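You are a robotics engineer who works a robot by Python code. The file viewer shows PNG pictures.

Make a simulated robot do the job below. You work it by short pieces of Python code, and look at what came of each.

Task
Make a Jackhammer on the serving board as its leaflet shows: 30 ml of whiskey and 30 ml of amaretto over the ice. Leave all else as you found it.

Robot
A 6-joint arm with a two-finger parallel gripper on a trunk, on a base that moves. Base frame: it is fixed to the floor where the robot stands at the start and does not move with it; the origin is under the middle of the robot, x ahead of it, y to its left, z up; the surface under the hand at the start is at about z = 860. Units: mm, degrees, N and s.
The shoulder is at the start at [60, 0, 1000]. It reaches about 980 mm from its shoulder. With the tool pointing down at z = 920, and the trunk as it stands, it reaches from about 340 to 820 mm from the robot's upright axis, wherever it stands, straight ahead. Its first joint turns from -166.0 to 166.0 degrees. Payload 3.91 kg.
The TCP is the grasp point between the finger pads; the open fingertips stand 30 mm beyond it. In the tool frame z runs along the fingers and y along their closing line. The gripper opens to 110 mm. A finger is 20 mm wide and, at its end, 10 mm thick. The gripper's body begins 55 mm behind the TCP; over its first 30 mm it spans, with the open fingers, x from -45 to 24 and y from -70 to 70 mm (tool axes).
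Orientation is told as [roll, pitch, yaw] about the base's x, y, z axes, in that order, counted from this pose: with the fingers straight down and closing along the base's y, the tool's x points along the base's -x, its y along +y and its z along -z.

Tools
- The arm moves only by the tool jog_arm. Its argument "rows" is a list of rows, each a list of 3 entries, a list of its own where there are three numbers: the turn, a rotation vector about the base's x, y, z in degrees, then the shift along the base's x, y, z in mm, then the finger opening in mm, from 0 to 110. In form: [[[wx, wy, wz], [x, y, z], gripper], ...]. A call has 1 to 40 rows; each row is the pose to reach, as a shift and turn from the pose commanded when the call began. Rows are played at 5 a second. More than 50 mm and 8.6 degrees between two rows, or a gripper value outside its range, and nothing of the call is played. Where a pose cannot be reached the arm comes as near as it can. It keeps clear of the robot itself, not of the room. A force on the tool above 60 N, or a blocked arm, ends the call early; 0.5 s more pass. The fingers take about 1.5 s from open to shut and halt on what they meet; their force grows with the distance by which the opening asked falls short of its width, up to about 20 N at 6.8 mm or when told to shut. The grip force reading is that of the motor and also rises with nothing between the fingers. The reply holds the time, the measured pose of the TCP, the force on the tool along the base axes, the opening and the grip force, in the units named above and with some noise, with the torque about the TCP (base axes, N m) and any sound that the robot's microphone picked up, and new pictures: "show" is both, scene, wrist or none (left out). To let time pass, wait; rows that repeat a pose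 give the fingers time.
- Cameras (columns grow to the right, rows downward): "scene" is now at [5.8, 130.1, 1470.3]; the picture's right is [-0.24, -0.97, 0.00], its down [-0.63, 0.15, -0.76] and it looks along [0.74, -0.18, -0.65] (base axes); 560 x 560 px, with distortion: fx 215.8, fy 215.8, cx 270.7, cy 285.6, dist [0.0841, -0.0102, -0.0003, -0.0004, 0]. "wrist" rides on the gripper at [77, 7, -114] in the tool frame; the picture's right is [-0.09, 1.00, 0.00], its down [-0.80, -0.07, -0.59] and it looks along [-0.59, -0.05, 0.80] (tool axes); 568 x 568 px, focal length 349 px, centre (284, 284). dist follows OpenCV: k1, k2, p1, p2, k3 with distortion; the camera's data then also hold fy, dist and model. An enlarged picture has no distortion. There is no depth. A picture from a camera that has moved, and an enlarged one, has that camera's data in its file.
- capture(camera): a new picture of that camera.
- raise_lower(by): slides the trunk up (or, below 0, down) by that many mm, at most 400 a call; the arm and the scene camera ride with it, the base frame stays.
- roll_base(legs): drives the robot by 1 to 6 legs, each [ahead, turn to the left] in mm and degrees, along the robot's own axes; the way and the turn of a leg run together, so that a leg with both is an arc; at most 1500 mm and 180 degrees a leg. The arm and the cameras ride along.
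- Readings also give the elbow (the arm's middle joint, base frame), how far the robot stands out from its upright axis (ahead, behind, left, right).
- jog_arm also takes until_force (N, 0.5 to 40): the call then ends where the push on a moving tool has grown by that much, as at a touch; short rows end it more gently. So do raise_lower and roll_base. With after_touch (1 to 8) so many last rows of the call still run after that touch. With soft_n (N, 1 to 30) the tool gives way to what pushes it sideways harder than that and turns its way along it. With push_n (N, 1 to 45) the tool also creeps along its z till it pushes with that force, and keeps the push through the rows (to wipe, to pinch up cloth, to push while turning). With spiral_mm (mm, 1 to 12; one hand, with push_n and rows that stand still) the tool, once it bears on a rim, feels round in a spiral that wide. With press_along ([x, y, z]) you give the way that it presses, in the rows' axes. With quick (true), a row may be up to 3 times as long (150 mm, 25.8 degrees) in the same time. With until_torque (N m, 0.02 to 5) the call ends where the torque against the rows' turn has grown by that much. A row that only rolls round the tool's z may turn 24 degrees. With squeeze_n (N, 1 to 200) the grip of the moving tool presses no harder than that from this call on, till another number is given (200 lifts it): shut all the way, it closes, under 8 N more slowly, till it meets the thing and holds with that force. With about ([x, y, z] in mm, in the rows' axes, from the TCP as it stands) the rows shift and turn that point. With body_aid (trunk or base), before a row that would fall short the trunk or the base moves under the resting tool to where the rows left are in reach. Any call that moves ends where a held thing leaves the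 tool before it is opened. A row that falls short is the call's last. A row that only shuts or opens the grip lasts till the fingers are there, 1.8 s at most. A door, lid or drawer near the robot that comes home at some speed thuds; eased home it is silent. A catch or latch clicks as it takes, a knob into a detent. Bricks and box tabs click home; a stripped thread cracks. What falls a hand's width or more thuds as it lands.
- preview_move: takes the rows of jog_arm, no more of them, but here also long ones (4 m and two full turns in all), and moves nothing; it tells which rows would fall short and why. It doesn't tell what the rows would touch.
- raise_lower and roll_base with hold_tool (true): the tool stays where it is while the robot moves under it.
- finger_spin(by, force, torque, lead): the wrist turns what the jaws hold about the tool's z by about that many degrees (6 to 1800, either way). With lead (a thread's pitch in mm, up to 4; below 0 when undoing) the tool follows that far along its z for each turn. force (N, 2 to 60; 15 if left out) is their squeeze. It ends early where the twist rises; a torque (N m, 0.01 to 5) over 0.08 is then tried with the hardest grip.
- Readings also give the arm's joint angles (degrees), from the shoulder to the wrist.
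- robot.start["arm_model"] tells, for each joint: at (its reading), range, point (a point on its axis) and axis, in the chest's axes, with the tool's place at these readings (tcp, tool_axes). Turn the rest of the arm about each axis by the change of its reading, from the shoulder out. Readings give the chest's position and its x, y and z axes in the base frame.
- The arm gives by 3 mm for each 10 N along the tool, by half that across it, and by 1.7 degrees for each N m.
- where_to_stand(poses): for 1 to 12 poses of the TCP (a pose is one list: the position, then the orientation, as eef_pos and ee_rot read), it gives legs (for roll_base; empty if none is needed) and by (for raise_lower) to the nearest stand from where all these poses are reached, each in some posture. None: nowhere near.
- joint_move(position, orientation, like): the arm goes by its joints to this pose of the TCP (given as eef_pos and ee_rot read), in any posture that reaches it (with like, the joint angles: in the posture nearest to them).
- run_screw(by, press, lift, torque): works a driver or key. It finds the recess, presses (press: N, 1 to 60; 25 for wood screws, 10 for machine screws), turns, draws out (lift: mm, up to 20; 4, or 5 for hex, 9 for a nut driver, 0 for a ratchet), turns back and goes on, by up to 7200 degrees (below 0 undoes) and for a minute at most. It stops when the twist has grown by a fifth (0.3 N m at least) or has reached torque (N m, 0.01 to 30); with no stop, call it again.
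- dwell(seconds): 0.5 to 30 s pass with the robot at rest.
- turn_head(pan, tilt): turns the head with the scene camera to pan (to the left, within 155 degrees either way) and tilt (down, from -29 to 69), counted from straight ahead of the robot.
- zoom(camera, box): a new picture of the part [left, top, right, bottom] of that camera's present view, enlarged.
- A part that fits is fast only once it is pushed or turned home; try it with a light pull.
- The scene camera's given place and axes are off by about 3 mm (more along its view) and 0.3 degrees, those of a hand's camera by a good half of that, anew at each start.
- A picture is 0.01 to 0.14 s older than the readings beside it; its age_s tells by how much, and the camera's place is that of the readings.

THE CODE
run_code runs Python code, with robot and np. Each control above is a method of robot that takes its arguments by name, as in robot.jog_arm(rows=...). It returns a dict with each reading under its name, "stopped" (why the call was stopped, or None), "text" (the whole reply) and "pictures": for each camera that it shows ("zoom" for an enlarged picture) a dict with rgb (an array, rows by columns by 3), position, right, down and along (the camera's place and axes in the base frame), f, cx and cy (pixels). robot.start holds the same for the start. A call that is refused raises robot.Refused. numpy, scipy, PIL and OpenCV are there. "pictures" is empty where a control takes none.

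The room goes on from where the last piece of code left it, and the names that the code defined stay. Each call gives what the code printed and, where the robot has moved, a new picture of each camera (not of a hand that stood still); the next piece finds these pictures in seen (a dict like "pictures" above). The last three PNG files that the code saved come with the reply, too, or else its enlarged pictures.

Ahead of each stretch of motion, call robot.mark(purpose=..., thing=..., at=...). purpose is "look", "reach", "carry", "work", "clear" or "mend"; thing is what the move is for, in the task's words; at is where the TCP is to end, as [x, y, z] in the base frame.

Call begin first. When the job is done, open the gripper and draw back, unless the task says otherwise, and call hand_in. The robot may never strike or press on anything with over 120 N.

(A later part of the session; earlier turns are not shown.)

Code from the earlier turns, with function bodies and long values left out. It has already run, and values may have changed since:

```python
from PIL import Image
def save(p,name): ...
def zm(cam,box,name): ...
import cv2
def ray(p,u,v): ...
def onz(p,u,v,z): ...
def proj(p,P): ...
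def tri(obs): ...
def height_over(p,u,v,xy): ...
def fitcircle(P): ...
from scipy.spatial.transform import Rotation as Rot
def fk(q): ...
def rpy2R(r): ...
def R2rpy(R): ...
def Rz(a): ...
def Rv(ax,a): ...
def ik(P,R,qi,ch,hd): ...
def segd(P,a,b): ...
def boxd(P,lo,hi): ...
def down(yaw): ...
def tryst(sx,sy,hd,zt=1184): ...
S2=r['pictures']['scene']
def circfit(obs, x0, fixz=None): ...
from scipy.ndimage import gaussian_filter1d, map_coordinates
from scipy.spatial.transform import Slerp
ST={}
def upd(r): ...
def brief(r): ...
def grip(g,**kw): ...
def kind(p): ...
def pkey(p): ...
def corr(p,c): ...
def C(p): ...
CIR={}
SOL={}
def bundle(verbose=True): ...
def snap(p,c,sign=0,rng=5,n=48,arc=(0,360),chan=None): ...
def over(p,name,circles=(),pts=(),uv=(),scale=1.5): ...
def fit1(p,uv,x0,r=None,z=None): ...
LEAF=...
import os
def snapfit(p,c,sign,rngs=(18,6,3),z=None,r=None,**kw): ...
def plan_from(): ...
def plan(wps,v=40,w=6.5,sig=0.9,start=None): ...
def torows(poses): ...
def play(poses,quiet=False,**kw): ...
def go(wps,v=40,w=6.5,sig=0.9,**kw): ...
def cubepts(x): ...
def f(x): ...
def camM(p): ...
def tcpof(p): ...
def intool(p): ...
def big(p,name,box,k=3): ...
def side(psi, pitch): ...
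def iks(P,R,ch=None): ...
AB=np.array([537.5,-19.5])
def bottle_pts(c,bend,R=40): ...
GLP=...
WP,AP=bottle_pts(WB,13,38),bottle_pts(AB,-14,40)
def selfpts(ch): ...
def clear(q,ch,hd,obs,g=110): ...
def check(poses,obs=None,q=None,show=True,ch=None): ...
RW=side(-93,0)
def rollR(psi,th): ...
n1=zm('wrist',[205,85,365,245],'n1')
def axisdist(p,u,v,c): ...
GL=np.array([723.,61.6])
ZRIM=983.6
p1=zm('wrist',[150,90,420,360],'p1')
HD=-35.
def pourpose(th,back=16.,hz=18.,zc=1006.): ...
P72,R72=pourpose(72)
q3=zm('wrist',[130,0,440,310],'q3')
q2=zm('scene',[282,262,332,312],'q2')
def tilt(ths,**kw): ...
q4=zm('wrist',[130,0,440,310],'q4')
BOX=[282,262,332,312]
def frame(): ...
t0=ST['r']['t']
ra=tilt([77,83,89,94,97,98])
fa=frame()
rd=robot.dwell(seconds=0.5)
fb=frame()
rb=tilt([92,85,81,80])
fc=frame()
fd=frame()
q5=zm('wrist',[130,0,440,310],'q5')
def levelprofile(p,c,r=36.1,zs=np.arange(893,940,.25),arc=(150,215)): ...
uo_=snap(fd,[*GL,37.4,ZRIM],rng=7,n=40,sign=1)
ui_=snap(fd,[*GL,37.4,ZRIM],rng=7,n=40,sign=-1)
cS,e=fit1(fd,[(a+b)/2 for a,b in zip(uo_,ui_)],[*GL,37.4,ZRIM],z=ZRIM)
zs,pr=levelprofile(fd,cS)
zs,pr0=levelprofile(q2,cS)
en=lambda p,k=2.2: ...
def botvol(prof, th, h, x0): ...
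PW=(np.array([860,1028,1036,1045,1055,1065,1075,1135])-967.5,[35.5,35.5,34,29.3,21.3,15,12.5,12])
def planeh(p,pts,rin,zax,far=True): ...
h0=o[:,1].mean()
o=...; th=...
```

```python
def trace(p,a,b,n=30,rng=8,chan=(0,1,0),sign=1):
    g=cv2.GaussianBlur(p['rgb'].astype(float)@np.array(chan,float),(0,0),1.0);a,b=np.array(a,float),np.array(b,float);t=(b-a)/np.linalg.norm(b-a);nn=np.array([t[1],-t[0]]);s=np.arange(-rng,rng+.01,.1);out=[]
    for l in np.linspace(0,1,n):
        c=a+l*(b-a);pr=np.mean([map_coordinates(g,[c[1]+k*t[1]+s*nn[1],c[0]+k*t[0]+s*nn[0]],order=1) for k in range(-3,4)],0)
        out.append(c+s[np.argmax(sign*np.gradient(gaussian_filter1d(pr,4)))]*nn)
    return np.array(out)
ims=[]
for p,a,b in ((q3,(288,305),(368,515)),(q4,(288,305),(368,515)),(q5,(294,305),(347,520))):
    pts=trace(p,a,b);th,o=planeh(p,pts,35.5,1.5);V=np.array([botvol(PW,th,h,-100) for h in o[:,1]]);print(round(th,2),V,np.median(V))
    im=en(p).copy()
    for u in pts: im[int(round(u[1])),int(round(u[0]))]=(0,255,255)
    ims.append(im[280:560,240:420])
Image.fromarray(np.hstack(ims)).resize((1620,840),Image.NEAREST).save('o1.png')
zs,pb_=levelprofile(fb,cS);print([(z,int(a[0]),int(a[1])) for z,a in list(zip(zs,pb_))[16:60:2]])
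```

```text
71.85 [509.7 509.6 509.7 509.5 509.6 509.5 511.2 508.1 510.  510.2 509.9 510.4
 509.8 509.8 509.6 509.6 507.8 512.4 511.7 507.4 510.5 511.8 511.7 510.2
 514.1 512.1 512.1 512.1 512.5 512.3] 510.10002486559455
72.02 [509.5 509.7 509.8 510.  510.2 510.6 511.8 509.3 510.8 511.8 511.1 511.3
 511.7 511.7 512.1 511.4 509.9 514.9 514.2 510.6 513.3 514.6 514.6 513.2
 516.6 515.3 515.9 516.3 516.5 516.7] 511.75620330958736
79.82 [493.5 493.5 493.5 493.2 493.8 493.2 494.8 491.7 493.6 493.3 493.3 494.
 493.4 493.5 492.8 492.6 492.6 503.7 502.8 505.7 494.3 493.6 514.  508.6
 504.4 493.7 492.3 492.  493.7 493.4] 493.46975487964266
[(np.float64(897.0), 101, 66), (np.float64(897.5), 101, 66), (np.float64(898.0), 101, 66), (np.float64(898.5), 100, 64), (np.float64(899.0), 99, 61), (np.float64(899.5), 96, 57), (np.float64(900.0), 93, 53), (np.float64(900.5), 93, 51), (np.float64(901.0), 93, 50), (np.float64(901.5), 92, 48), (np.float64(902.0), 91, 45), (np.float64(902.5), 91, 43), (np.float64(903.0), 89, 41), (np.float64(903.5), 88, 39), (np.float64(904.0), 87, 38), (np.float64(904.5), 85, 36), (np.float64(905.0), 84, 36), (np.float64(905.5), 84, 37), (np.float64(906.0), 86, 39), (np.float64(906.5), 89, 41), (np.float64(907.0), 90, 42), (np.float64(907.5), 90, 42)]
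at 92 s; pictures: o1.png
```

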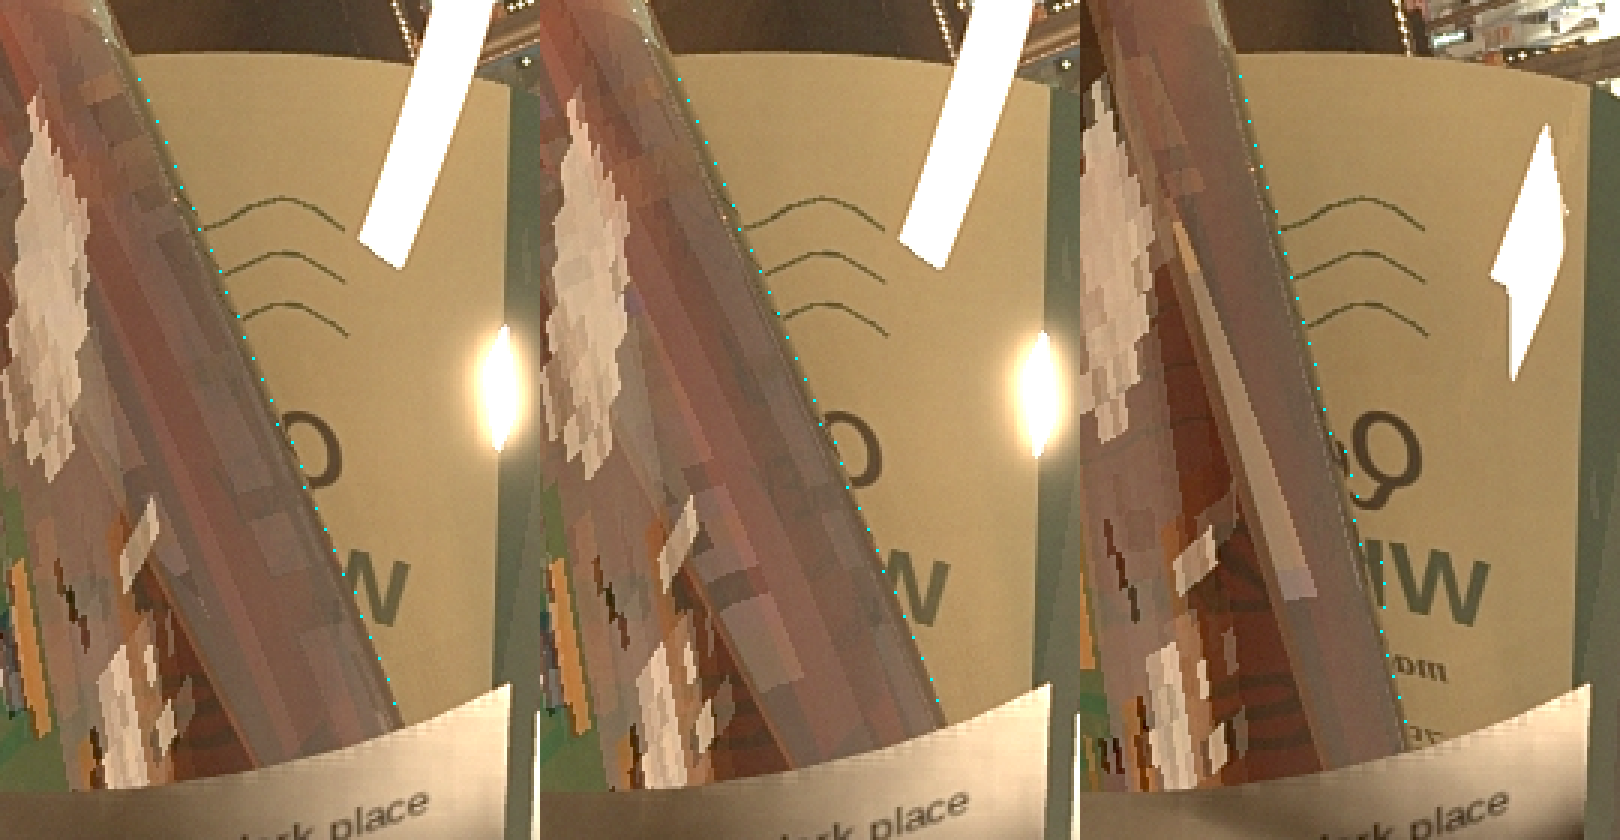

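```python
robot.mark(purpose='work',thing='whiskey',at=[float(x) for x in pourpose(98)[0]])
rb=tilt([85,90,95,98]+[98]*7+[92,85,79,74,72]);brief(rb)
```

```text
t 95.7 stop None P [525.4, 200.4, 1004.4] rot [90.2, 17.8, 144.9] F [0.5, 0.5, -10.0] M [-0.06, -0.1, -0.01] gap 75.4 ff 20.7 q [84.7, 59.1, 0.0, 107.9, -50.0, 98.7, -82.1] chz 1183.5
at 96 s; pictures: scene, wrist
```

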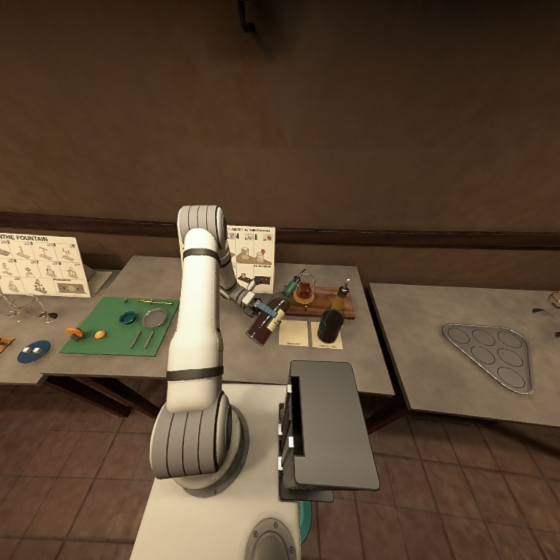

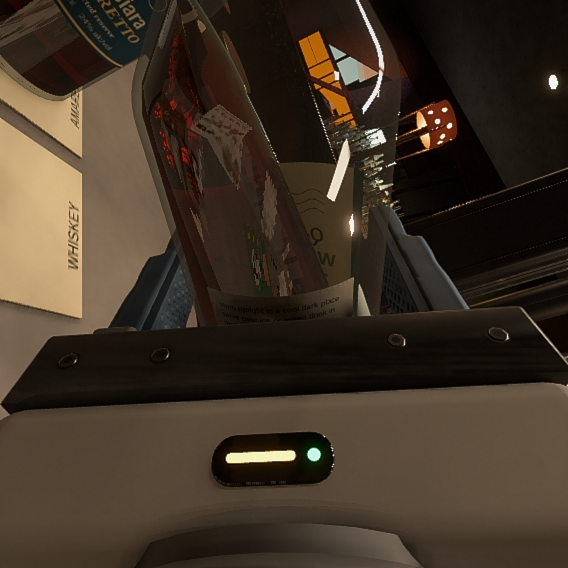

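```python
fe=frame();save(fe,'fe.png');q6=zm('wrist',[130,0,440,310],'q6')
zs,pr=levelprofile(fe,cS);print([(float(z),int(a[0]),int(a[1])) for z,a in list(zip(zs,pr))[16:110:2]])
pts=trace(q6,(278,305),(358,515),rng=12);th,o=planeh(q6,pts,35.5,1.5);V=np.array([botvol(PW,th,h,-100) for h in o[:,1]]);print(round(th,2),V,np.median(V))
```

```text
[(897.0, 118, 77), (897.5, 119, 77), (898.0, 118, 76), (898.5, 116, 73), (899.0, 112, 67), (899.5, 108, 61), (900.0, 106, 58), (900.5, 107, 56), (901.0, 108, 55), (901.5, 108, 54), (902.0, 107, 51), (902.5, 106, 49), (903.0, 105, 47), (903.5, 104, 45), (904.0, 103, 43), (904.5, 102, 41), (905.0, 101, 40), (905.5, 100, 38), (906.0, 99, 37), (906.5, 99, 36), (907.0, 98, 34), (907.5, 97, 33), (908.0, 97, 32), (908.5, 96, 31), (909.0, 96, 30), (909.5, 96, 30), (910.0, 96, 29), (910.5, 95, 29), (911.0, 93, 28), (911.5, 87, 28), (912.0, 78, 26), (912.5, 67, 23), (913.0, 61, 23), (913.5, 61, 26), (914.0, 65, 30), (914.5, 69, 31), (915.0, 72, 31), (915.5, 74, 31), (916.0, 76, 31), (916.5, 77, 31), (917.0, 78, 31), (917.5, 78, 31), (918.0, 78, 31), (918.5, 79, 31), (919.0, 79, 31), (919.5, 79, 32), (920.0, 79, 32)]
72.13 [482.4 482.8 482.8 482.5 482.5 483.  482.7 481.2 483.9 481.3 482.2 483.9
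 481.8 482.2 481.  482.2 482.4 511.  506.8 482.  507.2 483.1 483.8 503.9
 481.2 481.9 483.3 484.7 483.7 483.9] 482.760532907058
at 96 s; pictures: fe.png, q6.png
```

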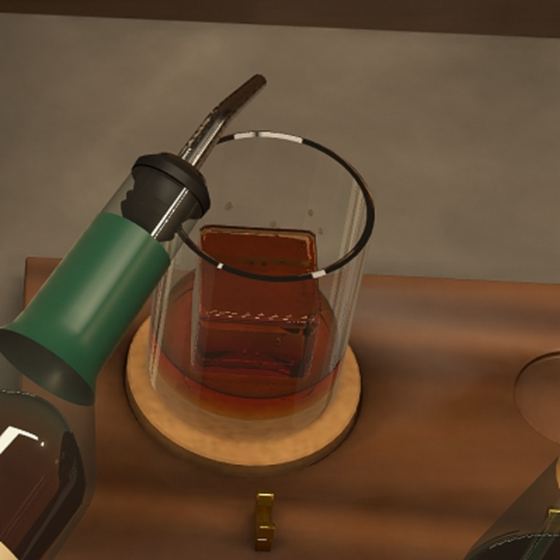

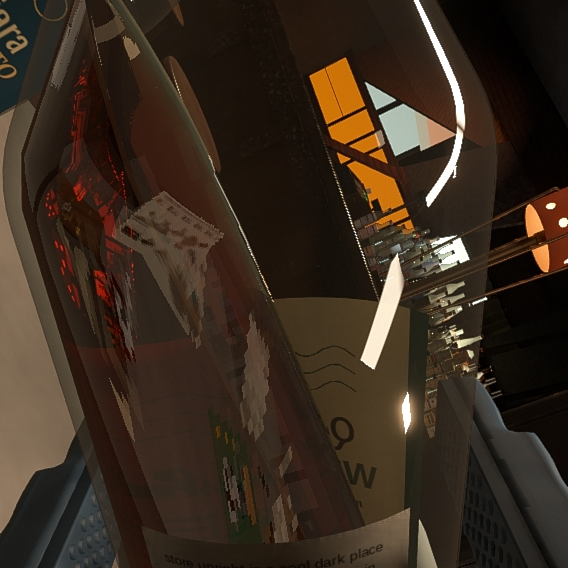

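```python
robot.mark(purpose='work',thing='whiskey',at=[float(x) for x in pourpose(98)[0]])
dash=[(*pourpose(t),0) for t in [78,84,90,95,98,93,86,80]]
st=dash[-1]
wps=[(P72,R72,0),(P72+[0,0,3],rollR(HD-90,45),0,20),((538,150,1010),side(-105,0)@Rv([0,0,1],-14),0,20),((544.2,113,1000),RW,0,20),((544.2,111,975),RW,0,12)]
back=plan(wps,w=6,sig=0.9,start=st)
back=back[1:]
check(dash+back,obs=np.r_[AP,LEAF,GLP])
r=play(dash+back)
```

```text
28 rows; ik err 0.0 max dq 8.2 {'fore': (111, 0), 'wrist': (119, 0), 'body': (106, 26), 'cam': (111, 6), 'fing': (61, 27), 'table': (60, 27), 'self': (99, 27)} end q [ 91.2  60.8   0.  121.3 -87.9  89.9   2.1]
t 101.6 stop None P [545.4, 111.2, 975.0] rot [13.2, 89.7, 99.7] F [-0.3, 0.6, -10.6] M [-0.01, 0.01, 0.0] gap 75.4 ff 20.1 q [91.1, 60.8, 0.0, 121.1, -87.4, 89.7, 1.8] chz 1183.5
   err [1.2 0.2 0. ] [ 0.3  0.1 -0.5]
at 102 s; pictures: scene, wrist
```

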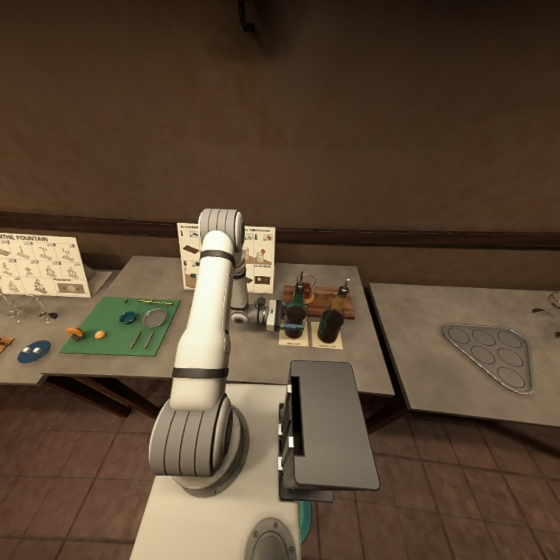

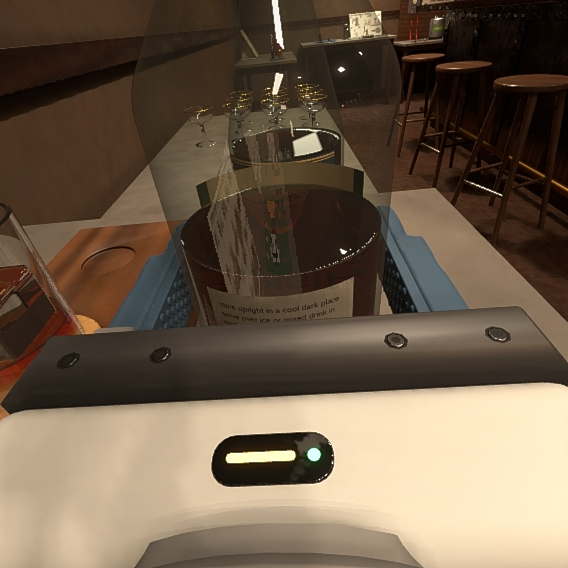

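```python
p3=zm('wrist',[150,90,420,360],'p3');ff=frame();save(ff,'ff.png')
zs,pr=levelprofile(ff,cS,arc=(195,235));print([(float(z),int(a[0]),int(a[1])) for z,a in list(zip(zs,pr))[16:110:2]])
Image.fromarray(np.hstack([en(p1),en(p3)])).resize((1704,852),Image.BICUBIC).save('o2.png');os.remove('p3.png')
```

```text
[(897.0, 119, 76), (897.5, 118, 74), (898.0, 116, 71), (898.5, 114, 67), (899.0, 111, 63), (899.5, 110, 60), (900.0, 110, 59), (900.5, 110, 57), (901.0, 110, 56), (901.5, 109, 54), (902.0, 108, 52), (902.5, 107, 50), (903.0, 107, 49), (903.5, 106, 48), (904.0, 106, 46), (904.5, 105, 46), (905.0, 105, 45), (905.5, 104, 43), (906.0, 102, 42), (906.5, 100, 40), (907.0, 99, 39), (907.5, 99, 38), (908.0, 99, 38), (908.5, 98, 38), (909.0, 98, 38), (909.5, 96, 37), (910.0, 94, 37), (910.5, 91, 36), (911.0, 87, 36), (911.5, 83, 36), (912.0, 78, 36), (912.5, 73, 35), (913.0, 69, 35), (913.5, 69, 36), (914.0, 71, 38), (914.5, 73, 39), (915.0, 75, 39), (915.5, 77, 39), (916.0, 78, 40), (916.5, 79, 40), (917.0, 80, 40), (917.5, 81, 40), (918.0, 81, 40), (918.5, 81, 40), (919.0, 82, 40), (919.5, 82, 40), (920.0, 83, 41)]
at 102 s; pictures: ff.png, o2.png
```

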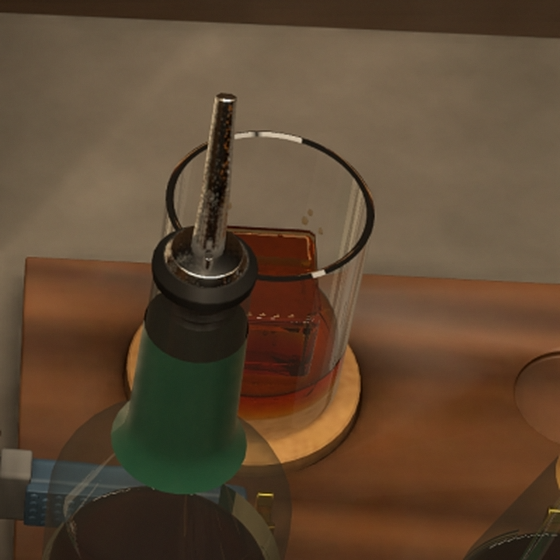

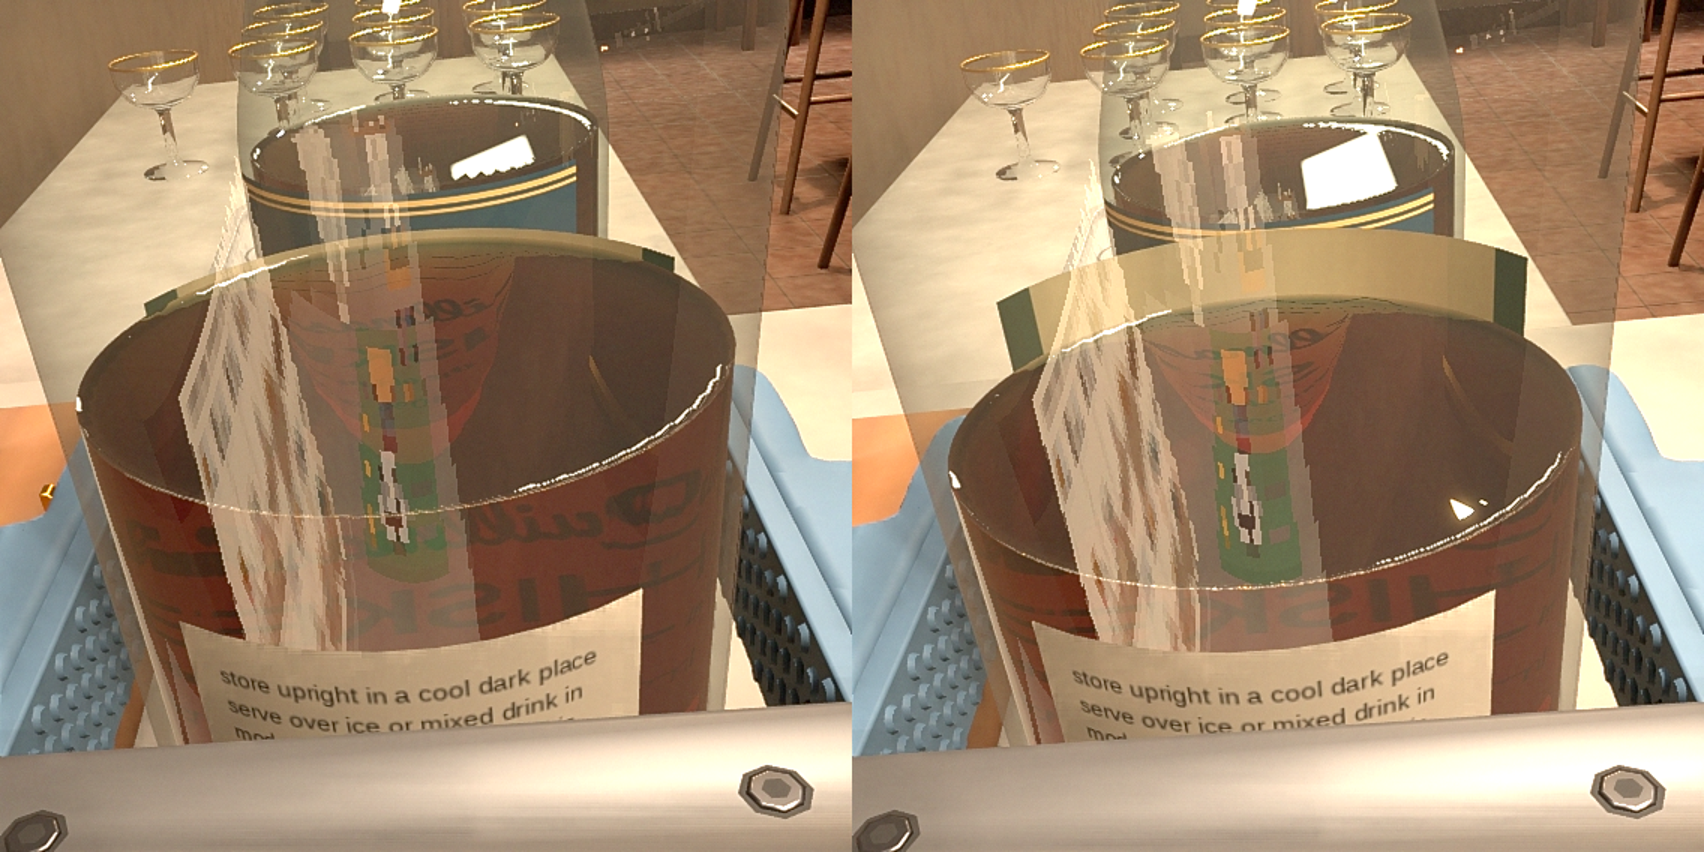

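```python
def lev(p,near,far,rin,zax,off=0):
    a=planeh(p,(np.array(near)-[off,0])/1.5,rin,zax,False)[1][:,1];b=planeh(p,(np.array(far)-[off,0])/1.5,rin,zax,True)[1][:,1];print(a,b);return (a.mean()+b.mean())/2
h1_=lev(p1,[(270,508),(350,516),(450,507),(530,491)],[(330,250),(400,240),(480,236),(560,242)],35.5,1.5)
h2_=lev(p3,[(1100,578),(1200,589),(1300,582),(1380,566)],[(1190,306),(1260,298),(1340,297),(1410,303)],35.5,1.5,852)
print(h1_-h2_,(h1_-h2_)*np.pi*35.5**2/1000)
for f_ in (fd,fe,ff):
    zs,pr=levelprofile(f_,cS,arc=(180,215));k=(zs>904)&(zs<925);print(zs[k][np.argmin(pr[k,0])])
```

```text
[28.5 28.2 28.4 28.5] [29.2 29.2 29.1 28.9]
[20.3 20.4 20.7 20.8] [21.1 20.7 20.4 20.4]
8.14238110254902 32.23725127582904
908.75
913.0
913.75
at 102 s; pictures: none, as the robot has not moved
```

```python
robot.mark(purpose='carry',thing='whiskey bottle',at=[544,111,968])
r=go([((543.8,111,962),RW,0,3)],sig=.3,until_force=8)
p4=zm('wrist',[150,90,420,360],'p4');print(tcpof(p4)[0]);Image.fromarray(np.hstack([en(p1),en(p4)])).resize((1704,852),Image.BICUBIC).save('o2.png');os.remove('p4.png')
```

```text
t 103.2 stop stopped in row 5: the force on the tool changed by as much as was asked; the commanded pose now lies on the row's line, as far along as the tool got P [544.1, 111.0, 968.7] rot [16.0, 89.7, 102.5] F [1.3, 0.3, -9.0] M [-0.03, 0.02, 0.01] gap 75.4 ff 20.1 q [91.1, 61.6, 0.0, 120.6, -87.4, 89.7, 2.2] chz 1183.4
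    stopped in row 5: the force on the tool changed by as much as was asked; the commanded pose now lies on the row's line, as far along as the tool got
   err [ 0.1 -0.  -0. ] [ 0.3  0.1 -0.5]
[546.1 111.1 968.3]
at 103 s; pictures: scene, wrist, o2.png
```

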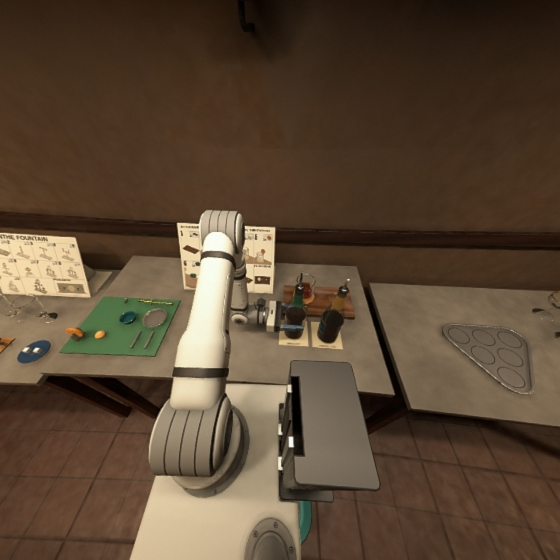

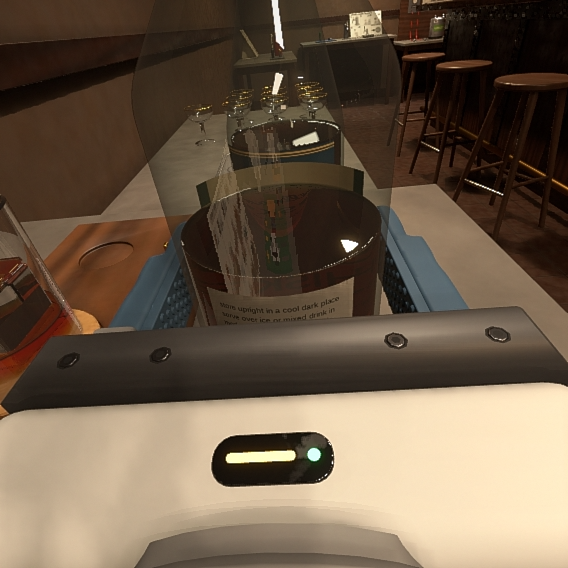

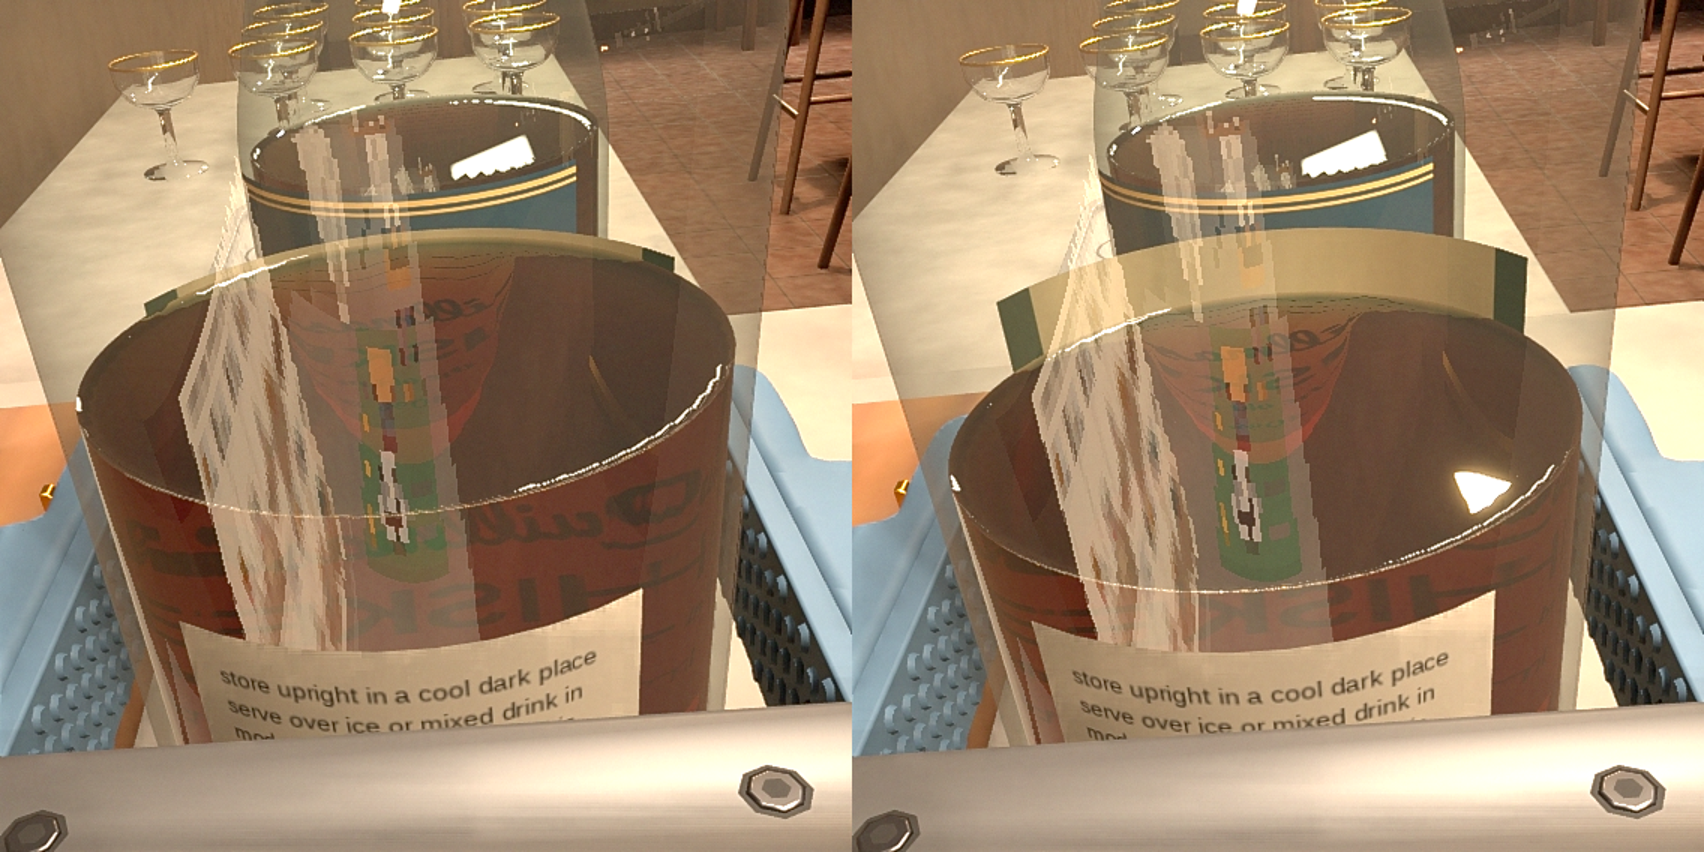

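```python
WB=np.array([545.5,110.]);WP=bottle_pts(WB,13,38)
q=intool(p1)
# amaretto seen behind the whiskey
CIR['alev']=CIR['alev'][:3]+[(n1,[(132,120),(150,95),(220,70),(300,61),(380,62),(425,72),(436,88)])]
bundle(False);print(SOL['alev'],SOL['abase'],SOL['atip'],SOL['acol'])
def los(q,ch,cam,tg):
    p,R,pts=fk(q);Rc=Rz(ST['hd']);p=Rc@p+ch;R=Rc@R;pts=pts@Rc.T+ch
    X=cam+np.linspace(0,1,200)[:,None]*(np.array(tg)-cam)
    return round(min((segd(X,pts[1],pts[3])-62).min(),(segd(X,pts[3],pts[4])-65).min(),(segd(X,pts[4],pts[5])-50).min(),(segd(X,pts[5],p-55*R[:,2])-60).min()))
for dy in (180,220,260,300):
    ch=ST['ch']-[0,dy,0];cam=S2['position']-[0,dy,0];print('back',dy)
    for psi in (60,75):
        for d in (0,90):
            R=side(psi,0);P=np.r_[AB,968]-d*R[:,2];q,e=ik(P,R,[130,60,0,110,50,90,0],ch,ST['hd']);print('  grasp',psi,d,q,round(e),{k:round(v) for k,v in clear(q,ch,ST['hd'],np.r_[WP,GLP],110).items()})
    for h in (90,105,120):
        for th in (72,98):
            HD=h;P,R=pourpose(th);q,e=ik(P,R,[130,60,0,110,100,90,-90],ch,ST['hd']);c=clear(q,ch,ST['hd'],np.r_[WP,GLP],80);print('  pour',h,th,P,q,round(e),'min',round(min(c.values())),min(c,key=c.get),'los',los(q,ch,cam,[687,60,915]))
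```

```text
{'scene': [3.16, 0.16, -1.54, -0.03, 0.05, 0.26], 'wrist': [-1.13, -0.15, -2.37, -0.02, 0.0, -0.02]}
[535.2 -20.5  37.2 987.8] [535.1 -20.6  40.1 868.4] [ 522.8  -17.1 1199.8] [ 533.6  -20.6 1149.2]
back 180
  grasp 60 0 [141.6  62.5   0.  113.7  68.8  91.4   3.5] 0 {'fore': 236, 'wrist': 163, 'body': 133, 'cam': 177, 'fing': 48, 'table': 53, 'self': -8}
  grasp 60 90 [151.8  63.8   0.  106.6  58.9  95.    8.2] 0 {'fore': 318, 'wrist': 251, 'body': 223, 'cam': 266, 'fing': 138, 'table': 53, 'self': -38}
  grasp 75 0 [138.5  64.1   0.  105.3  57.3  95.8   9. ] 0 {'fore': 236, 'wrist': 169, 'body': 144, 'cam': 184, 'fing': 63, 'table': 53, 'self': 1}
  grasp 75 90 [146.6  66.8   0.   94.6  50.3 102.2  14.2] 0 {'fore': 306, 'wrist': 258, 'body': 234, 'cam': 274, 'fing': 151, 'table': 53, 'self': -21}
  pour 90 72 [ 722.  -178.7 1006. ] [132.5  58.7   0.  109.  137.2  80.9 -63.7] 0 min 17 self los -7
  pour 90 98 [ 722.  -174.5 1044.7] [132.1  53.3   0.  111.9 137.3  79.  -88. ] 0 min 19 self los -20
  pour 105 72 [ 784.2 -170.8 1006. ] [131.2  63.4   0.   92.7 121.8  76.8 -51.9] 0 min 22 self los -2
  pour 105 98 [ 783.2 -166.8 1044.7] [130.9  58.4   0.   95.8 121.7  75.7 -76.2] 0 min 22 self los -13
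  pour 120 72 [ 842.3 -147.  1006. ] [128.3  70.1   0.   74.1 108.2  77.3 -38.2] 0 min 28 self los 1
  pour 120 98 [ 840.2 -143.4 1044.7] [128.1  65.2   0.   77.7 108.   76.8 -63. ] 0 min 29 self los -10
back 220
  grasp 60 0 [138.   61.9   0.  118.8  72.3  89.8  -0.7] 0 {'fore': 238, 'wrist': 163, 'body': 133, 'cam': 177, 'fing': 48, 'table': 53, 'self': 2}
  grasp 60 90 [149.3  62.7   0.  112.8  61.2  92.2   4. ] 0 {'fore': 324, 'wrist': 251, 'body': 223, 'cam': 266, 'fing': 138, 'table': 53, 'self': -31}
  grasp 75 0 [135.1  63.    0.  110.5  60.4  93.2   5.6] 0 {'fore': 241, 'wrist': 169, 'body': 144, 'cam': 184, 'fing': 63, 'table': 53, 'self': 10}
  grasp 75 90 [144.1  65.    0.  101.1  52.1  98.6  10.9] 0 {'fore': 320, 'wrist': 258, 'body': 234, 'cam': 274, 'fing': 151, 'table': 53, 'self': -14}
  pour 90 72 [ 722.  -178.7 1006. ] [128.7  57.6   0.  113.7 141.3  83.2 -66.6] 0 min 27 self los -8
  pour 90 98 [ 722.  -174.5 1044.7] [128.3  52.    0.  116.5 141.5  81.  -90.9] 0 min 29 self los -21
  pour 105 72 [ 784.2 -170.8 1006. ] [127.9  61.7   0.   98.  125.7  77.8 -55.7] 0 min 30 self los -3
  pour 105 98 [ 783.2 -166.8 1044.7] [127.6  56.6   0.  101.  125.6  76.5 -80. ] 0 min 30 self los -14
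  pour 120 72 [ 842.3 -147.  1006. ] [125.3  67.8   0.   80.3 111.6  77.1 -42.5] 0 min 36 self los 0
  pour 120 98 [ 840.2 -143.4 1044.7] [125.2  62.9   0.   83.7 111.4  76.4 -67.1] 0 min 37 self los -10
back 260
  grasp 60 0 [133.9  61.7   0.  123.3  76.5  88.8  -4.9] 0 {'fore': 238, 'wrist': 163, 'body': 133, 'cam': 177, 'fing': 48, 'table': 53, 'self': 14}
  grasp 60 90 [146.4  62.    0.  118.4  64.   89.8  -0.4] 0 {'fore': 327, 'wrist': 251, 'body': 223, 'cam': 266, 'fing': 138, 'table': 53, 'self': -22}
  grasp 75 0 [131.3  62.3   0.  115.2  64.1  91.1   2.2] 0 {'fore': 244, 'wrist': 169, 'body': 144, 'cam': 184, 'fing': 63, 'table': 53, 'self': 21}
  grasp 75 90 [141.2  63.7   0.  107.1  54.5  95.4   7.5] 0 {'fore': 327, 'wrist': 258, 'body': 234, 'cam': 274, 'fing': 151, 'table': 53, 'self': -7}
  pour 90 72 [ 722.  -178.7 1006. ] [124.5  56.8   0.  117.8 145.7  85.6 -69. ] 0 min 38 self los -9
  pour 90 98 [ 722.  -174.5 1044.7] [124.   51.1   0.  120.7 146.   83.2 -93.4] 0 min 39 self los -22
  pour 105 72 [ 784.2 -170.8 1006. ] [124.3  60.3   0.  102.7 129.8  79.  -59. ] 0 min 39 self los -2
  pour 105 98 [ 783.2 -166.8 1044.7] [124.   55.1   0.  105.7 129.7  77.4 -83.3] 0 min 39 self los -14
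  pour 120 72 [ 842.3 -147.  1006. ] [122.1  65.8   0.   85.6 115.2  77.  -46.4] 0 min 44 self los 1
  pour 120 98 [ 840.2 -143.4 1044.7] [122.   60.9   0.   88.9 115.   76.2 -70.9] 0 min 45 self los -10
back 300
  grasp 60 0 [129.1  61.8   0.  127.3  81.3  88.6  -9. ] 0 {'fore': 238, 'wrist': 163, 'body': 133, 'cam': 177, 'fing': 48, 'table': 53, 'self': 27}
  grasp 60 90 [142.9  61.7   0.  123.6  67.5  88.   -4.9] 0 {'fore': 327, 'wrist': 251, 'body': 223, 'cam': 266, 'fing': 138, 'table': 53, 'self': -12}
  grasp 75 0 [127.   61.9   0.  119.3  68.4  89.6  -1.1] 0 {'fore': 245, 'wrist': 169, 'body': 144, 'cam': 184, 'fing': 63, 'table': 53, 'self': 32}
  grasp 75 90 [137.9  62.7   0.  112.4  57.5  92.6   4.1] 0 {'fore': 331, 'wrist': 258, 'body': 234, 'cam': 274, 'fing': 151, 'table': 53, 'self': 3}
  pour 90 72 [ 722.  -178.7 1006. ] [119.8  56.3   0.  121.4 150.5  88.  -70.8] 0 min 49 self los -10
  pour 90 98 [ 722.  -174.5 1044.7] [119.3  50.4   0.  124.2 150.9  85.3 -95.4] 0 min 51 self los -23
  pour 105 72 [ 784.2 -170.8 1006. ] [120.5  59.2   0.  106.8 134.   80.2 -62. ] 0 min 48 self los -2
  pour 105 98 [ 783.2 -166.8 1044.7] [120.1  53.9   0.  109.7 134.   78.4 -86.3] 0 min 49 self los -14
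  pour 120 72 [ 842.3 -147.  1006. ] [118.7  64.2   0.   90.2 119.1  76.9 -49.9] 0 min 52 self los 2
  pour 120 98 [ 840.2 -143.4 1044.7] [118.5  59.2   0.   93.4 118.9  76.  -74.3] 0 min 52 self los -8
at 103 s; pictures: none, as the robot has not moved
```

```python
AB=np.array([536.,-20.3]);AP=bottle_pts(AB,-14,40);OBS=np.r_[WP,AP,LEAF,GLP]
Rmid=down(-3)
m1_=Slerp([0,1],Rot.from_matrix([RW,Rmid]))
st=(ST['Pc']+[0,0,-1.5],RW,110)
psA=plan([((549,195,975),RW,110,25),((510,250,1010),m1_(.4).as_matrix(),110),((458,300,1060),Rmid,110)],v=40,w=7.5,start=st)
qs=check(psA);qA=qs[-1]
ICR=np.array([ST['ch'][0]-200.5,ST['ch'][1]-1,0])
for a in (0,-10,-20,-30,-40):
    ch=Rz(a)@(ST['ch']-ICR)+ICR;c=clear(qA,ch,ST['hd']+a,OBS);print(a,ch,{k:round(v) for k,v in c.items()})
chB=ch;hdB=ST['hd']-40;PB=Rz(-40)@(psA[-1][0]-ICR)+ICR;RB=Rz(-40)@Rmid;print(PB)
hd0=ST['hd'];ST['hd']=hdB
RA=side(75,0);m2_=Slerp([0,1],Rot.from_matrix([RB,RA]))
psB=plan([((440,-130,1030),m2_(.5).as_matrix(),110),(np.r_[AB,972]-115*RA[:,2],RA,110),(np.r_[AB,968]-88*RA[:,2],RA,110,25)],v=40,w=7.5,start=(PB,RB,110))
qs=check(psB,q=qA,ch=chB);print(qs[::4])
cam=np.r_[chB[:2]+(Rz(hdB)@[-76,149,0])[:2]+[82,-15],1643]
for h in (90,105,120):
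    for th in (72,98):
        HD=h;P,R=pourpose(th);q,e=ik(P,R,[100,60,0,110,100,90,-90],chB,hdB);c=clear(q,chB,hdB,np.r_[WP,GLP],80);print('  pour',h,th,P,q,round(e),'min',round(min(c.values())),min(c,key=c.get),'los',los(q,chB,cam,[687,60,915]))
ST['hd']=hd0
```

```text
23 rows; ik err 0.0 max dq 6.1 {'fore': (120, 0), 'wrist': (43, 0), 'body': (20, 0), 'cam': (60, 0), 'fing': (15, 0), 'table': (52, 0), 'self': (97, 22)} end q [ 94.5   7.6   0.  144.7  -0.   27.7  -1.2]
0 [ 163.4  261.6 1183.4] {'fore': 170, 'wrist': 151, 'body': 106, 'cam': 183, 'fing': 107, 'table': 170, 'self': 97}
-10 [ 160.5  226.8 1183.4] {'fore': 105, 'wrist': 79, 'body': 45, 'cam': 123, 'fing': 62, 'table': 170, 'self': 91}
-20 [ 151.7  193.  1183.4] {'fore': 81, 'wrist': 50, 'body': 38, 'cam': 103, 'fing': 60, 'table': 170, 'self': 82}
-30 [ 137.   161.2 1183.4] {'fore': 91, 'wrist': 82, 'body': 45, 'cam': 116, 'fing': 50, 'table': 170, 'self': 72}
-40 [ 117.1  132.5 1183.4] {'fore': 114, 'wrist': 107, 'body': 69, 'cam': 144, 'fing': 79, 'table': 170, 'self': 62}
[ 367.5  -27.5 1060. ]
19 rows; ik err 0.0 max dq 7.3 {'fore': (102, 2), 'wrist': (95, 3), 'body': (54, 3), 'cam': (107, 4), 'fing': (25, 7), 'table': (53, 18), 'self': (-6, 14)} end q [108.   69.    0.   87.3  49.8 105.8  17.9]
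[[ 94.8   8.    0.  144.2   0.6  28.3  -1.7]
 [101.8  23.1   0.  126.1  12.6  50.1  -7.3]
 [107.5  42.7   0.  102.8  21.7  78.2  -1.4]
 [109.4  59.    0.   89.7  35.1  97.5   9.3]
 [108.7  69.1   0.   86.1  49.  106.5  18.3]]
  pour 90 72 [ 722.  -178.7 1006. ] [ 95.   60.2   0.  103.1 134.1  78.2 -60.1] 0 min 29 self los 26
  pour 90 98 [ 722.  -174.5 1044.7] [ 94.7  55.    0.  106.  134.1  76.5 -84.5] 0 min 29 self los 17
  pour 105 72 [ 784.2 -170.8 1006. ] [ 93.4  65.8   0.   85.8 118.7  75.4 -47.3] 0 min 31 self los 29
  pour 105 98 [ 783.2 -166.8 1044.7] [ 93.2  60.8   0.   89.1 118.5  74.5 -71.8] 0 min 32 self los 21
  pour 120 72 [ 842.3 -147.  1006. ] [ 90.4  73.6   0.   65.5 105.3  77.1 -32.8] 0 min 38 self los 31
  pour 120 98 [ 840.2 -143.4 1044.7] [ 90.3  68.6   0.   69.5 105.2  76.7 -57.8] 0 min 38 self los 23
at 103 s; pictures: none, as the robot has not moved
```

```python
def selfpts(ch,hd=None):
    L=[[x,y,z,8] for x in np.linspace(-57,57,5) for y in np.linspace(-182,-107,4) for z in np.linspace(-150,135,10)]
    L+=[[120,y,-172,8] for y in np.linspace(-130,165,10)]
    L=np.array(L);L[:,:3]=L[:,:3]@Rz((ST['hd'] if hd is None else hd)-90).T+ch;return L
robot.mark(purpose='clear',thing='whiskey bottle',at=[549,195,975])
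P=ST['Pc']+[0,0,-1.5]
r=play([(P,RW,0)],quiet=True);r=grip(110)
psA=plan([((549,195,975),RW,110,25),((510,255,1020),m1_(.4).as_matrix(),110),((460,305,1085),Rmid,110)],v=40,w=7.5);check(psA)
r=play(psA[:7]+psA[7:])
sw=zm('scene',[273,255,366,348],'sw')
```

```text
t 105.0 stop None P [544.1, 111.0, 968.6] rot [19.6, 89.6, 106.1] F [0.2, -0.6, 0.6] M [-0.01, 0.01, -0.01] gap 109.4 ff 0.0 q [91.1, 61.6, 0.0, 120.5, -87.4, 89.6, 2.1] chz 1183.5
    mean force: [-0.56, 0.21, -2.22]
23 rows; ik err 0.0 max dq 5.8 {'fore': (120, 0), 'wrist': (43, 0), 'body': (20, 0), 'cam': (60, 0), 'fing': (15, 0), 'table': (52, 0), 'self': (98, 22)} end q [ 93.6   4.    0.  143.1   0.   32.9  -0.2]
t 110.1 stop None P [458.1, 304.9, 1083.6] rot [0.4, -0.2, -2.9] F [-1.0, 0.6, -0.1] M [0.0, -0.01, -0.01] gap 109.4 ff 0.1 q [93.6, 3.9, 0.0, 143.6, 0.8, 32.3, -1.0] chz 1183.5
   err [-1.9 -0.1 -1.4] [ 0.4 -0.2  0.1]
at 110 s; pictures: scene, wrist, sw.png
```

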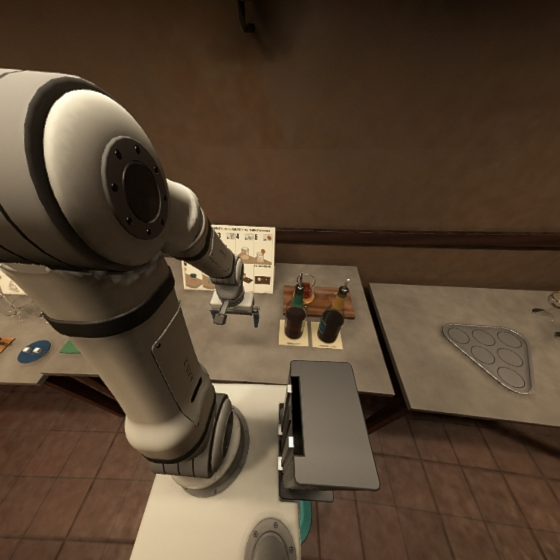

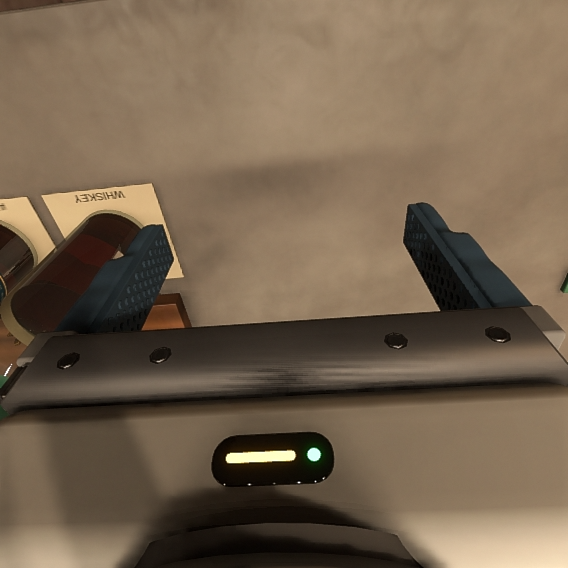

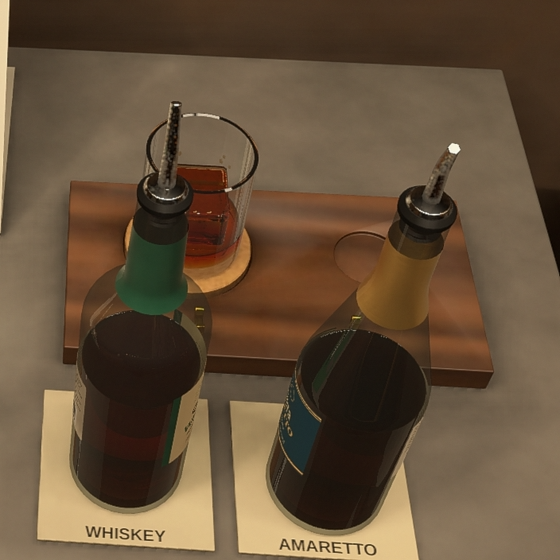

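```python
fg=frame();zs,pr=levelprofile(fg,cS,arc=(185,215));k=(zs>904)&(zs<925);print('level',zs[k][np.argmin(pr[k,0])])
robot.mark(purpose='reach',thing='amaretto bottle',at=[371,-25,1085])
def drive(legs):
    ch0,h0=ST['ch'].copy(),ST['hd'];r=upd(robot.roll_base(legs=legs));brief(r);print(r['chest position'],ST['hd'])
    w=robot.capture(camera='wrist')['pictures']['wrist'];P,R=tcpof(w);d=ST['hd']-h0
    Pc=Rz(d)@(ST['Pc']-ch0)+ST['ch'];print('cmd',Pc,'cam',P,'read',ST['P'])
    ST['Pc']=(Pc+P)/2;ST['Rc']=Rz(d)@ST['Rc'];return r
r=drive([[-140,-40]])
```

```text
level 914.0
t 112.8 stop None P [389.9, -31.4, 1083.5] rot [0.3, -0.2, -43.4] F [-0.5, -1.0, -1.0] M [0.01, 0.03, -0.01] gap 109.4 ff 0.0 q [93.5, 3.8, 0.0, 143.6, 0.5, 32.4, -0.3] chz 1182.7
[133.0, 125.1, 1182.7] 50.36389263385021
cmd [ 388.6  -32.9 1084.2] cam [ 390.4  -31.2 1082.5] read [ 389.9  -31.4 1083.5]
at 113 s; pictures: scene, wrist, 161_zoom.png
```

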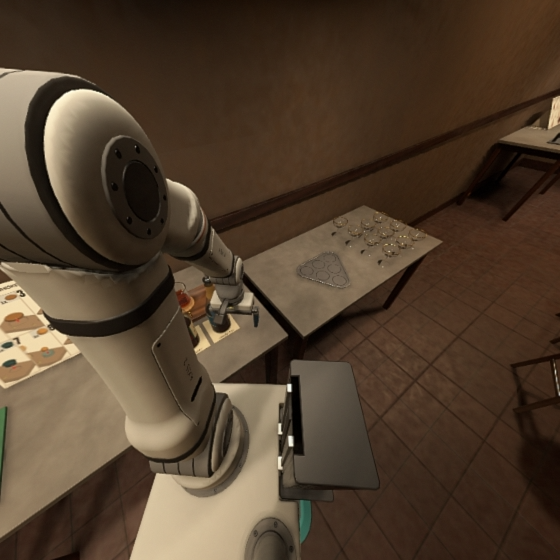

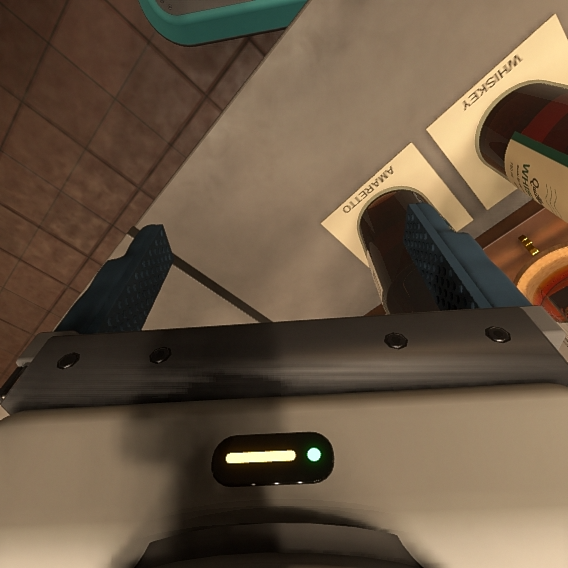

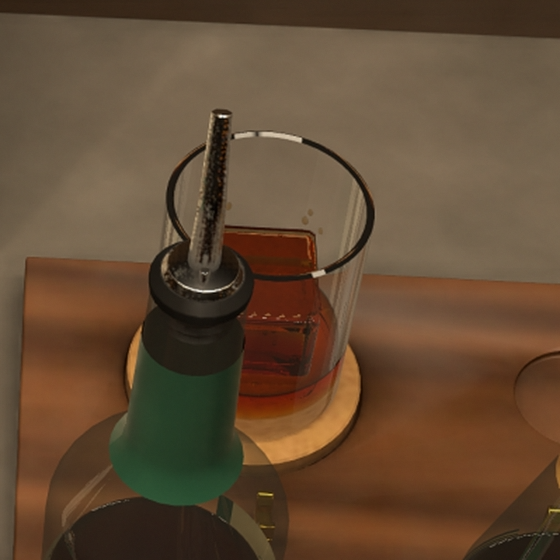

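```python
S3=seen['scene'];W8=seen['wrist'];print(S3['position'])
print(fit1(W8,[(356,226),(362,203),(380,189),(403,186)],[536,-20,40,863],r=40,z=863))
RA=side(75,0);m2_=Slerp([0,1],Rot.from_matrix([ST['Rc'],RA]))
psB=plan([((425,-150,1040),m2_(.5).as_matrix(),110),(np.r_[AB,972]-118*RA[:,2],RA,110),(np.r_[AB,968]-88*RA[:,2],RA,110,25)],v=40,w=7.5)
qs=check(psB)
for h in (90,105):
    for th in (72,98):
        HD=h;P,R=pourpose(th);q,e=ik(P,R,[100,60,0,110,100,90,-90],ST['ch'],ST['hd']);c=clear(q,ST['ch'],ST['hd'],np.r_[WP,GLP],80);print('  pour',h,th,P,q,round(e),'min',round(min(c.values())),min(c,key=c.get),'los',los(q,ST['ch'],S3['position'],[690,45,915]))
print(robot.preview_move(rows=torows(psB))['text'])
```

```text
[  32.8  113.  1643.4]
(array([534.9, -21.6,  40. , 863. ]), 0.78)
19 rows; ik err 0.0 max dq 6.9 {'fore': (102, 2), 'wrist': (83, 1), 'body': (42, 2), 'cam': (105, 3), 'fing': (35, 4), 'table': (53, 18), 'self': (67, 14)} end q [109.   67.9   0.   90.6  48.4 104.7  15.9]
  pour 90 72 [ 722.  -178.7 1006. ] [ 95.7  59.3   0.  106.3 133.7  79.9 -61.6] 0 min 66 table los 2
  pour 90 98 [ 722.  -174.5 1044.7] [ 95.4  53.9   0.  109.2 133.7  78.2 -85.9] 0 min 93 self los -7
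  pour 105 72 [ 784.2 -170.8 1006. ] [ 94.   64.4   0.   89.7 118.8  76.8 -49.4] 0 min 66 table los 5
  pour 105 98 [ 783.2 -166.8 1044.7] [ 93.7  59.4   0.   92.8 118.6  75.9 -73.8] 0 min 95 self los -4
every row is in reach
at 113 s; pictures: scene, wrist
```

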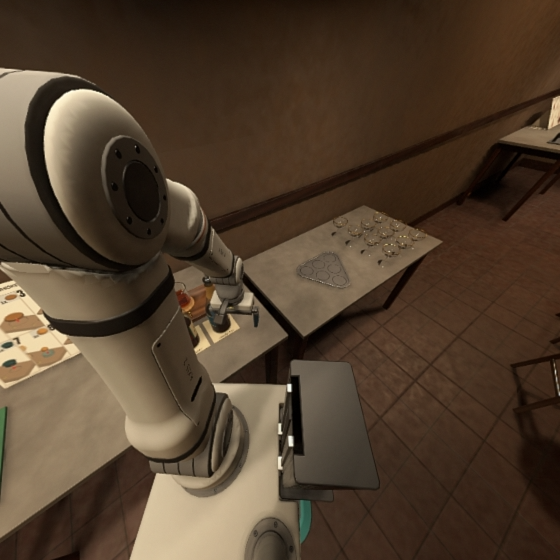

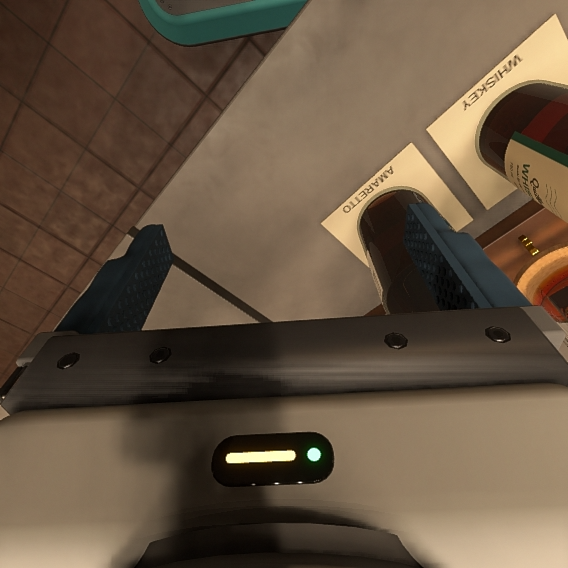

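```python
robot.mark(purpose='reach',thing='amaretto bottle',at=[535.5,-21,968])
r=play(psB)
robot.mark(purpose='look',thing='glass',at=[float(x) for x in ST['Pc']])
r=upd(robot.turn_head(pan=-66,tilt=48));S3=r['pictures']['scene'];print(S3['position'])
uv=proj(C(S3),[650,30,960])[0];A0=zm('scene',[uv[0]-47,uv[1]-47,uv[0]+47,uv[1]+47],'A0')
A1=zm('wrist',[195,85,375,265],'A1');A2=zm('wrist',[150,0,420,270],'A2')
```

```text
t 116.9 stop None P [511.7, -104.6, 968.4] rot [-60.0, 89.7, -165.1] F [1.0, 0.8, -0.1] M [0.0, 0.01, 0.02] gap 109.4 ff 0.0 q [109.2, 67.7, 0.0, 91.3, 48.5, 104.1, 15.9] chz 1182.7
   err [-1.5  0.7  0.4] [-0.1  0.3 -0.1]
[  45.5  139.3 1643.4]
at 118 s; pictures: scene, wrist, A0.png, A1.png, A2.png
```

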